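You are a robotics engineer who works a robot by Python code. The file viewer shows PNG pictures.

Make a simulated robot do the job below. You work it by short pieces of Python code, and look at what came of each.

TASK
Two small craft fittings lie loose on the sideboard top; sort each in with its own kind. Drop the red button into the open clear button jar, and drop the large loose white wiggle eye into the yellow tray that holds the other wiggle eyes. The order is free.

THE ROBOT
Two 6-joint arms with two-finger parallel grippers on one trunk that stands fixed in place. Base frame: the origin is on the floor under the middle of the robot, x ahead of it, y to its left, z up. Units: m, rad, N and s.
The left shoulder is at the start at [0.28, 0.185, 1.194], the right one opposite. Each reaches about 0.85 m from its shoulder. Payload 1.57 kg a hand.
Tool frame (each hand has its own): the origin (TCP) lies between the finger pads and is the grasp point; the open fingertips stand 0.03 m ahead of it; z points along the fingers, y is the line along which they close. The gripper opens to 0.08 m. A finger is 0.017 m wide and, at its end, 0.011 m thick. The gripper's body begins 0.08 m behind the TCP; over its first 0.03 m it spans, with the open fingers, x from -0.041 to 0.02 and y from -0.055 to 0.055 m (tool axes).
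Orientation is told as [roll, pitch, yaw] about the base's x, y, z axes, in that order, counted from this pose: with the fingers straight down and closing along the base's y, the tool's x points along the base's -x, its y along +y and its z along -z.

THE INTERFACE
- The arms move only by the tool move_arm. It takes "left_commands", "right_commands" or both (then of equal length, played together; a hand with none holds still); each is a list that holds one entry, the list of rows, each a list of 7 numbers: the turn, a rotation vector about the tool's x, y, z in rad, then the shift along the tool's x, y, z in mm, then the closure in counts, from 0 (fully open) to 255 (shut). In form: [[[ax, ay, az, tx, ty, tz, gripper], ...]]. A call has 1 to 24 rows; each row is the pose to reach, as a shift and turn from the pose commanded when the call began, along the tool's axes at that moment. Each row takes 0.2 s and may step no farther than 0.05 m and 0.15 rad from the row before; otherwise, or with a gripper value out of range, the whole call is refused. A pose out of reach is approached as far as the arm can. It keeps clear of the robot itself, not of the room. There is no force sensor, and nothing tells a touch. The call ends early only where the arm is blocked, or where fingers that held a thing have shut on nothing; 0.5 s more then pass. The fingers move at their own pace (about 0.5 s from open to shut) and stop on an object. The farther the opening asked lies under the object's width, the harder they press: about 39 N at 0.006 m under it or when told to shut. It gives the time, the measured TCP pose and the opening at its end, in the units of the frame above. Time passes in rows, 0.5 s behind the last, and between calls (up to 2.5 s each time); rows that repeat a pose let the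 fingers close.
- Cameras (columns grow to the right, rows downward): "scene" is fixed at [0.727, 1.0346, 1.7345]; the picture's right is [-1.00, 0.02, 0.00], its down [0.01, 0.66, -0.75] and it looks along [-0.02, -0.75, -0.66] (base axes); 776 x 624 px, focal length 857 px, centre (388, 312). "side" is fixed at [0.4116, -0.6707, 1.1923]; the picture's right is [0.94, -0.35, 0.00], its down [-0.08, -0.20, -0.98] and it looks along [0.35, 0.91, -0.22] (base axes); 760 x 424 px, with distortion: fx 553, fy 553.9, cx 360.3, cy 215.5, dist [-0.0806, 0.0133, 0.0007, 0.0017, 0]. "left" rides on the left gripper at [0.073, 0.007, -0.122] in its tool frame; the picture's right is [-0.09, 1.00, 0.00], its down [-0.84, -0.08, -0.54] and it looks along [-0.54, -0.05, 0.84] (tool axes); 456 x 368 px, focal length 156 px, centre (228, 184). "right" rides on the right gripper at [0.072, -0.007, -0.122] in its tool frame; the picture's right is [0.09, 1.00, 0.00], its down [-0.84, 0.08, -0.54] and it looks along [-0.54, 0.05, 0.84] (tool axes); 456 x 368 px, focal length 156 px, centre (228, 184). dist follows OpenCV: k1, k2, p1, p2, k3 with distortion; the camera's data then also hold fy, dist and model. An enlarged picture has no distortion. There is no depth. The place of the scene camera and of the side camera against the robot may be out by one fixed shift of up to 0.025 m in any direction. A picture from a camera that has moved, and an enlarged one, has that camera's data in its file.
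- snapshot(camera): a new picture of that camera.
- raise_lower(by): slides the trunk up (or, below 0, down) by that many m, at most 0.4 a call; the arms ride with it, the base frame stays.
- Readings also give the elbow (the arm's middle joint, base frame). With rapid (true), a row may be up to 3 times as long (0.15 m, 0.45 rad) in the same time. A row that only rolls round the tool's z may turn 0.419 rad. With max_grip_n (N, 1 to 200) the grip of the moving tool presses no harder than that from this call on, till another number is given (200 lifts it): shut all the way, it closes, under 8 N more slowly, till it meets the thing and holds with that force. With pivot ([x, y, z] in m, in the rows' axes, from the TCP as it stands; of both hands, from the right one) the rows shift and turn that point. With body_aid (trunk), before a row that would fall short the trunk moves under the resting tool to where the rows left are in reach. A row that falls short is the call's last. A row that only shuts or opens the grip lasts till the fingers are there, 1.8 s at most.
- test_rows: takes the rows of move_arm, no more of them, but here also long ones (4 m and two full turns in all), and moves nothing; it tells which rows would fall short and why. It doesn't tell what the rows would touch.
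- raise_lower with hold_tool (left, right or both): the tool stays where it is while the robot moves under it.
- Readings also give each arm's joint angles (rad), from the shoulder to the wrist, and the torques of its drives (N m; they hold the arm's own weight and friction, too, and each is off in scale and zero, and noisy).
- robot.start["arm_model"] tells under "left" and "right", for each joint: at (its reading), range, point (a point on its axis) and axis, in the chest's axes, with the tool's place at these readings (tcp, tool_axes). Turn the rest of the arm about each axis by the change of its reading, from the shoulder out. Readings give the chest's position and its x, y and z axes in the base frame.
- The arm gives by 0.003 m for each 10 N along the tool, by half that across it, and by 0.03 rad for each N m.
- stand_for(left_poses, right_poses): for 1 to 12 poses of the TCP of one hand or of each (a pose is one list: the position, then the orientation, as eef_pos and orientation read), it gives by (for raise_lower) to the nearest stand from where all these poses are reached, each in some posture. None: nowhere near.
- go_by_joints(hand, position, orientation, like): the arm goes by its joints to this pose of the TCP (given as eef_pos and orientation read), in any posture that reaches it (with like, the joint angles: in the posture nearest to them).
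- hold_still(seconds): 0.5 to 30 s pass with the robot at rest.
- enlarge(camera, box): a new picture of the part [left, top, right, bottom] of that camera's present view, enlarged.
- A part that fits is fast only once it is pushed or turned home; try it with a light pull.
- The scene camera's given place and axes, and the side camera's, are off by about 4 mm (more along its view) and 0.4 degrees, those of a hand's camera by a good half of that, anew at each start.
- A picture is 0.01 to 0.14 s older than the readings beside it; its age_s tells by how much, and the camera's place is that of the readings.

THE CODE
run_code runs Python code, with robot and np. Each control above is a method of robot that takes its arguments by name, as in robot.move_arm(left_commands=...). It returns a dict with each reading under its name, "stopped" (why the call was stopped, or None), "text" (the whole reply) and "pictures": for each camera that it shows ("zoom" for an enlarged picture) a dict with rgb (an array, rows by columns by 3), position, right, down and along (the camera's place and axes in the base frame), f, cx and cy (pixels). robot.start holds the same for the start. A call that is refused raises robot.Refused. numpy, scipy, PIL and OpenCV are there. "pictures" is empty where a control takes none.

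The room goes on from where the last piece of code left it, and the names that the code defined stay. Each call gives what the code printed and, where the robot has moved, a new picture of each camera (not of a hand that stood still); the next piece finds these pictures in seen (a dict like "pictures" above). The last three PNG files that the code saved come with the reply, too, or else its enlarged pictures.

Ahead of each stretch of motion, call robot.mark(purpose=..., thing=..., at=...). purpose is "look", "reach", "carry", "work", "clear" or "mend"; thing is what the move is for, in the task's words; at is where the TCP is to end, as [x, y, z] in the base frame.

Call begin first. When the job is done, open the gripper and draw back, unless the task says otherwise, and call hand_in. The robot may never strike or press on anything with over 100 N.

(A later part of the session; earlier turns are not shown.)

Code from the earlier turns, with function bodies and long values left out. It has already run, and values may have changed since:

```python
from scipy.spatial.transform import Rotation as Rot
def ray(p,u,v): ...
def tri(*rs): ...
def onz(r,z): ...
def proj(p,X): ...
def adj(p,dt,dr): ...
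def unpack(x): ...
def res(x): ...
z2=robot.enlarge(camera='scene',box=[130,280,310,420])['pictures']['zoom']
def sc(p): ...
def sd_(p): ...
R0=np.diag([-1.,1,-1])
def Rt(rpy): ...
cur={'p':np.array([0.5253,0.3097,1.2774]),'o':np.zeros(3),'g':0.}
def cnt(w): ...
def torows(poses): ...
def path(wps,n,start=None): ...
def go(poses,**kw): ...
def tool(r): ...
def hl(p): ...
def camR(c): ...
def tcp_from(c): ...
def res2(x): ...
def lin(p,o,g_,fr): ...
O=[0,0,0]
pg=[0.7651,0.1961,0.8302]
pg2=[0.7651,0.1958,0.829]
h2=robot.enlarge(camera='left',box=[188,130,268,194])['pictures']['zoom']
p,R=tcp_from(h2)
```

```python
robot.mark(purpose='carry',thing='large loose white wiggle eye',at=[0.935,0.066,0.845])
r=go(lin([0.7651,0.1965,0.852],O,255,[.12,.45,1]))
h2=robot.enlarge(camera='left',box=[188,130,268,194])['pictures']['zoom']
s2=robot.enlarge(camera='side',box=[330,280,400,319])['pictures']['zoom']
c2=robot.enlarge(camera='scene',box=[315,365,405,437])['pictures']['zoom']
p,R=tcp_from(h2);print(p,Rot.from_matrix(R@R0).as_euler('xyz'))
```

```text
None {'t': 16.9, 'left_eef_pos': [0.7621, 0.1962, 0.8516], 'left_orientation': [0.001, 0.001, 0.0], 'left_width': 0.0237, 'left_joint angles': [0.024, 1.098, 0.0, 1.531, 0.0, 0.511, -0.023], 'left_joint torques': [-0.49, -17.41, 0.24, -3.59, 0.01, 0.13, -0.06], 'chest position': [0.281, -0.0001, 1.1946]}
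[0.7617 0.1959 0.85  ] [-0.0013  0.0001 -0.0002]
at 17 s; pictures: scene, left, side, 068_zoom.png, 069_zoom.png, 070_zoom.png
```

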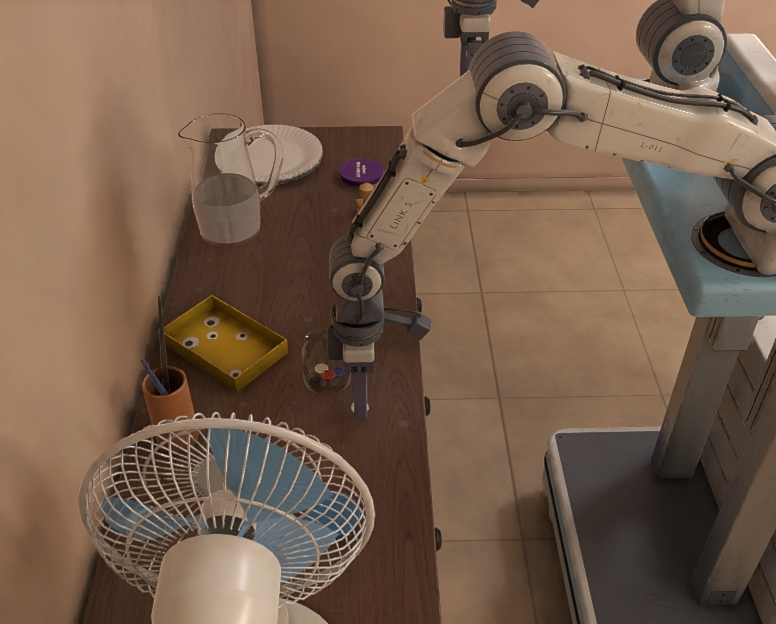

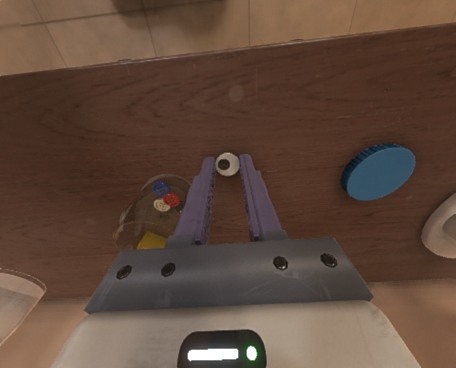

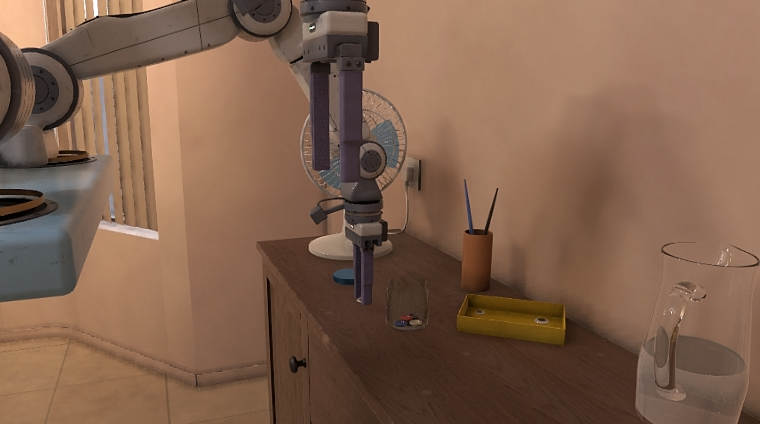

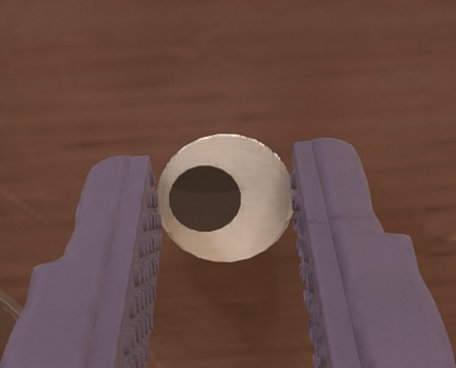

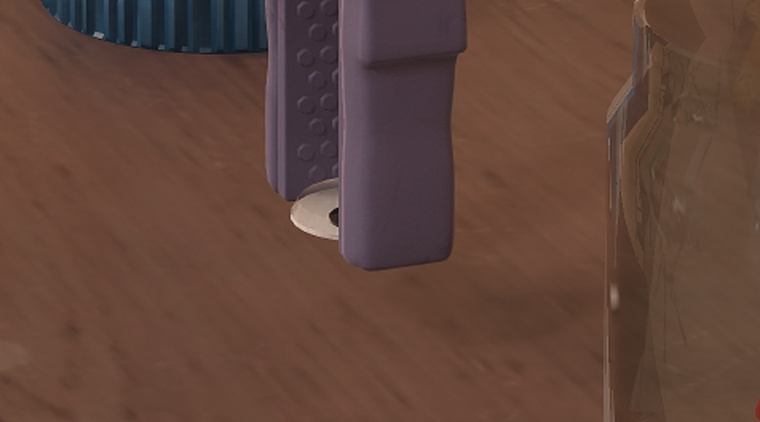

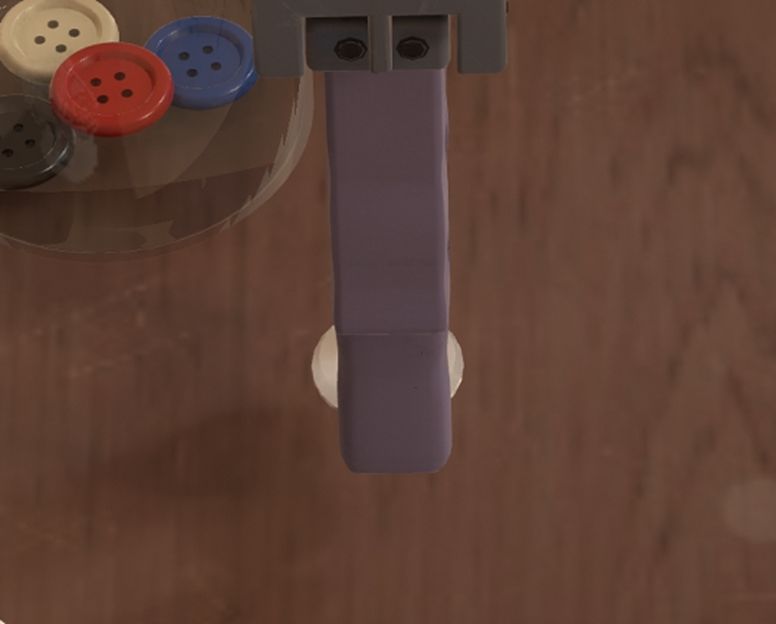

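```python
for u in [(481,254),(455,415),(355,249),(353,190),(262,279)]:print(onz(ray(sc(z2),*u),0.803))
tgt=[0.943,0.066,0.846]
ps=path([([0.775,0.198,0.89],[0,-0.04,0],255),([0.82,0.195,0.917],[0,-0.17,0],255),([0.885,0.15,0.912],[0,-0.33,0],255),([0.932,0.083,0.882],[0,-0.43,0],255),(tgt,[0,-0.45,0],255)],14)
print(np.array([np.r_[p[0],p[1][1]] for p in ps]))
t=robot.test_rows(left_commands=[torows(ps)])['text'];print(t)
if t.startswith('every row'):
    robot.mark(purpose='carry',thing='large loose white wiggle eye',at=tgt)
    r=go(ps)
    h3=robot.enlarge(camera='left',box=[148,100,308,229])['pictures']['zoom']
    s3=robot.enlarge(camera='side',box=[370,230,590,353])['pictures']['zoom']
    c3=robot.enlarge(camera='scene',box=[150,250,360,419])['pictures']['zoom']
```

```text
[0.9509 0.0243 0.803 ]
[0.9514 0.1069 0.803 ]
[0.9974 0.0205 0.803 ]
[ 1.0023 -0.012   0.803 ]
[1.0292 0.0357 0.803 ]
[[ 0.7655  0.1969  0.8591 -0.0033]
 [ 0.7687  0.1977  0.8751 -0.0169]
 [ 0.778   0.1979  0.8943 -0.0503]
 [ 0.8011  0.1967  0.9116 -0.1183]
 [ 0.826   0.1938  0.9169 -0.1859]
 [ 0.8494  0.1817  0.9159 -0.2453]
 [ 0.8716  0.1631  0.9138 -0.2991]
 [ 0.8903  0.1444  0.9109 -0.3418]
 [ 0.9069  0.1226  0.9045 -0.3782]
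 [ 0.9213  0.1001  0.8943 -0.4087]
 [ 0.9324  0.0824  0.8814 -0.4308]
 [ 0.9391  0.0722  0.8641 -0.4433]
 [ 0.9422  0.0674  0.8506 -0.4487]
 [ 0.943   0.066   0.846  -0.45  ]]
every row is in reach
None {'t': 20.5, 'left_eef_pos': [0.9431, 0.0669, 0.8454], 'left_orientation': [0.004, -0.453, 0.001], 'left_width': 0.0237, 'left_joint angles': [-0.208, 1.431, 0.0, 0.827, -0.216, 0.449, 0.384], 'left_joint torques': [-0.53, -20.11, 0.2, -5.24, -0.12, -0.44, -0.01], 'chest position': [0.281, -0.0001, 1.1946]}
at 20 s; pictures: scene, left, side, 074_zoom.png, 075_zoom.png, 076_zoom.png
```

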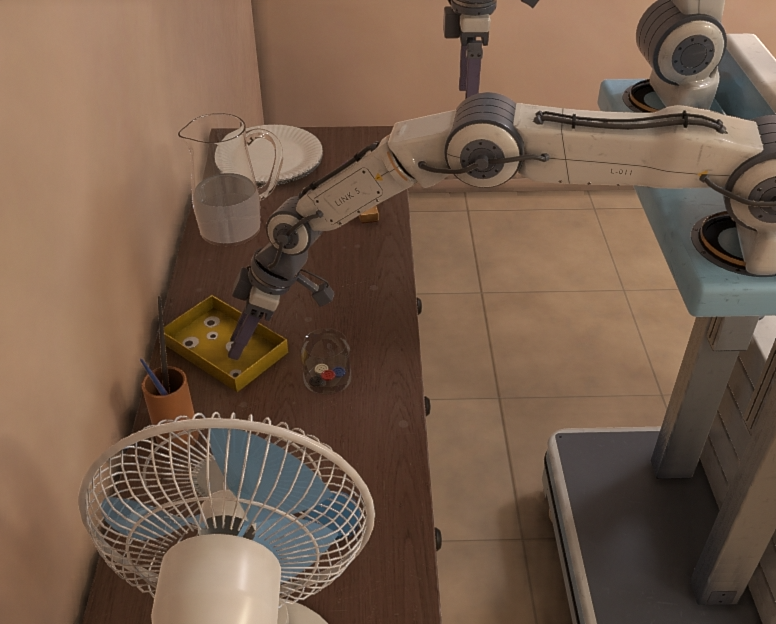

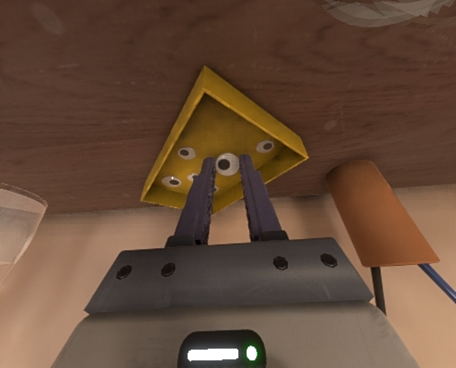

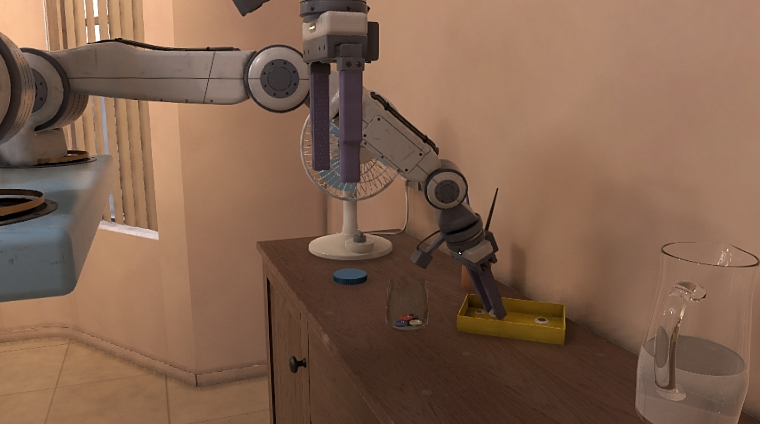

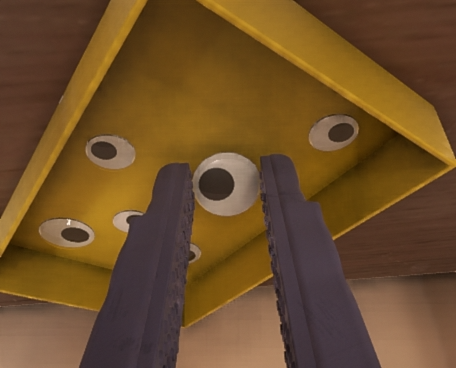

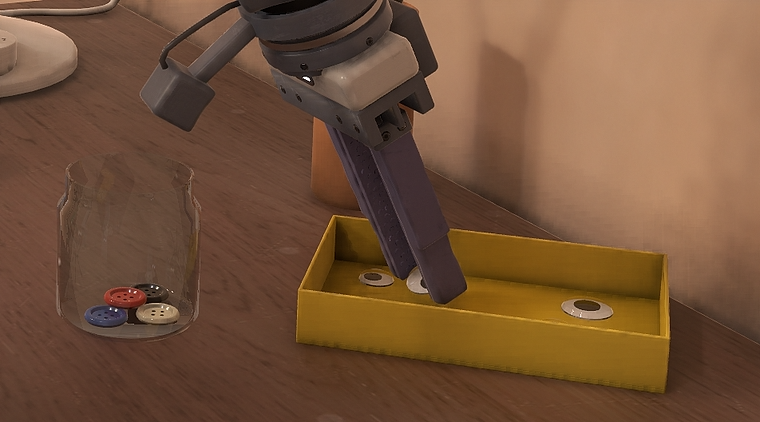

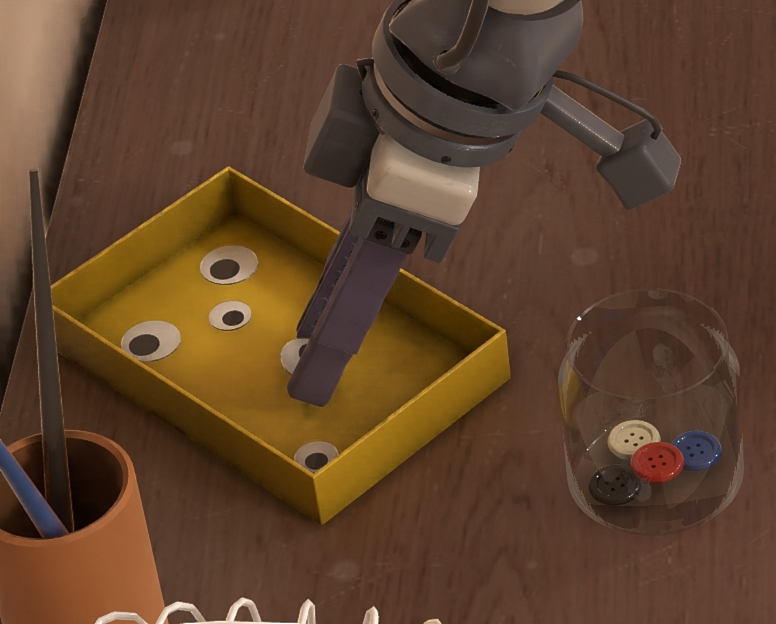

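```python
end=[0.77,0.10,1.04]
st=(cur['p'].copy(),cur['o'].copy(),cnt(0.036))
ps=[st]+path([([0.928,0.066,0.893],[0,-0.43,0],cnt(0.038)),([0.875,0.075,0.975],[0,-0.28,0],cnt(0.07)),(end,[0,0,0],0)],9,start=st)
t=robot.test_rows(left_commands=[torows(ps)])['text'];print(t)
if t.startswith('every row'):
    robot.mark(purpose='clear',thing='large loose white wiggle eye',at=end)
    r=go(ps)
    s3=robot.enlarge(camera='side',box=[370,230,590,353])['pictures']['zoom']
    c3=robot.enlarge(camera='scene',box=[150,250,360,419])['pictures']['zoom']
```

```text
every row is in reach
None {'t': 23.3, 'left_eef_pos': [0.771, 0.1007, 1.0387], 'left_orientation': [0.0, 0.001, 0.0], 'left_width': 0.0797, 'left_joint angles': [-0.171, 0.735, 0.0, 1.496, 0.0, 0.913, 0.173], 'left_joint torques': [-0.16, -15.72, 0.16, -5.3, 0.11, 0.08, -0.06], 'chest position': [0.281, -0.0001, 1.1946]}
at 23 s; pictures: scene, left, side, 080_zoom.png, 081_zoom.png
```

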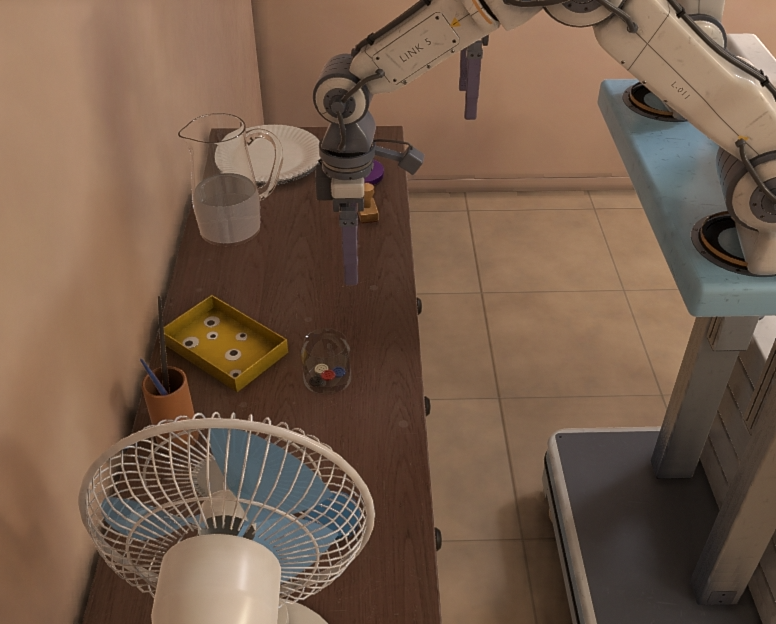

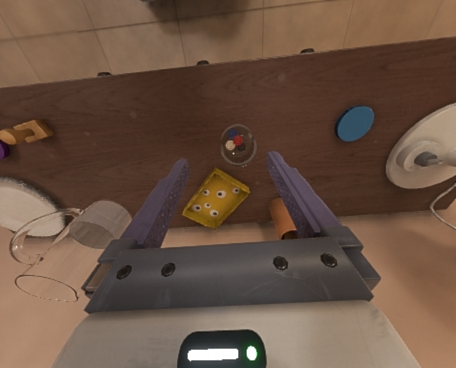

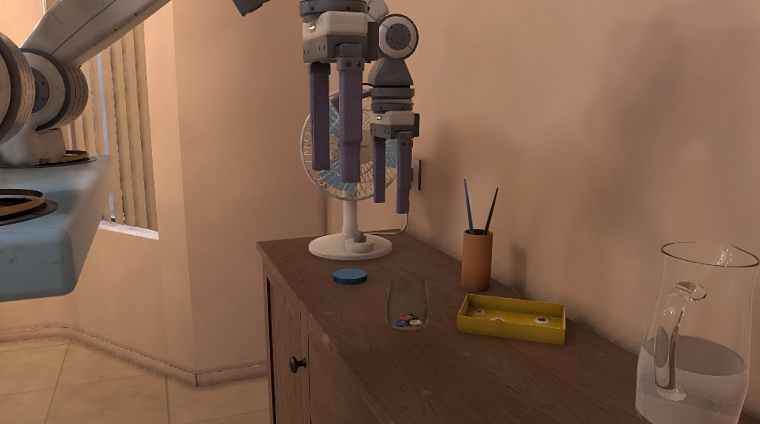

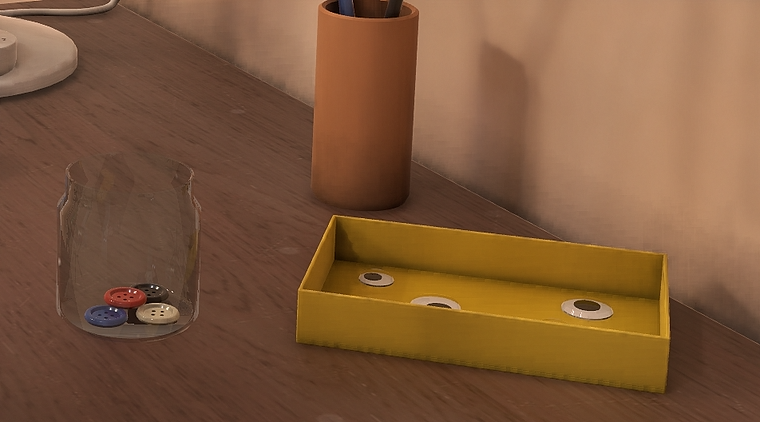

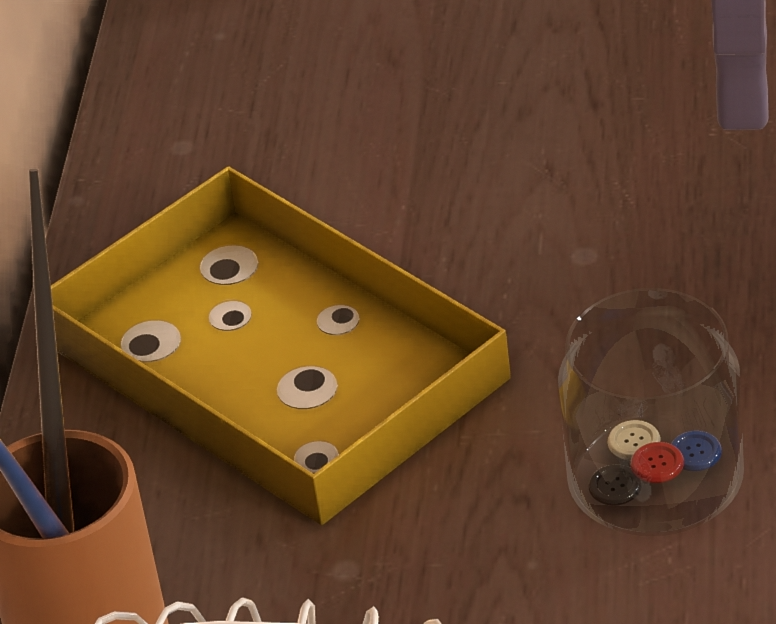

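Request:
hand_in()

```text
Handed in.
```

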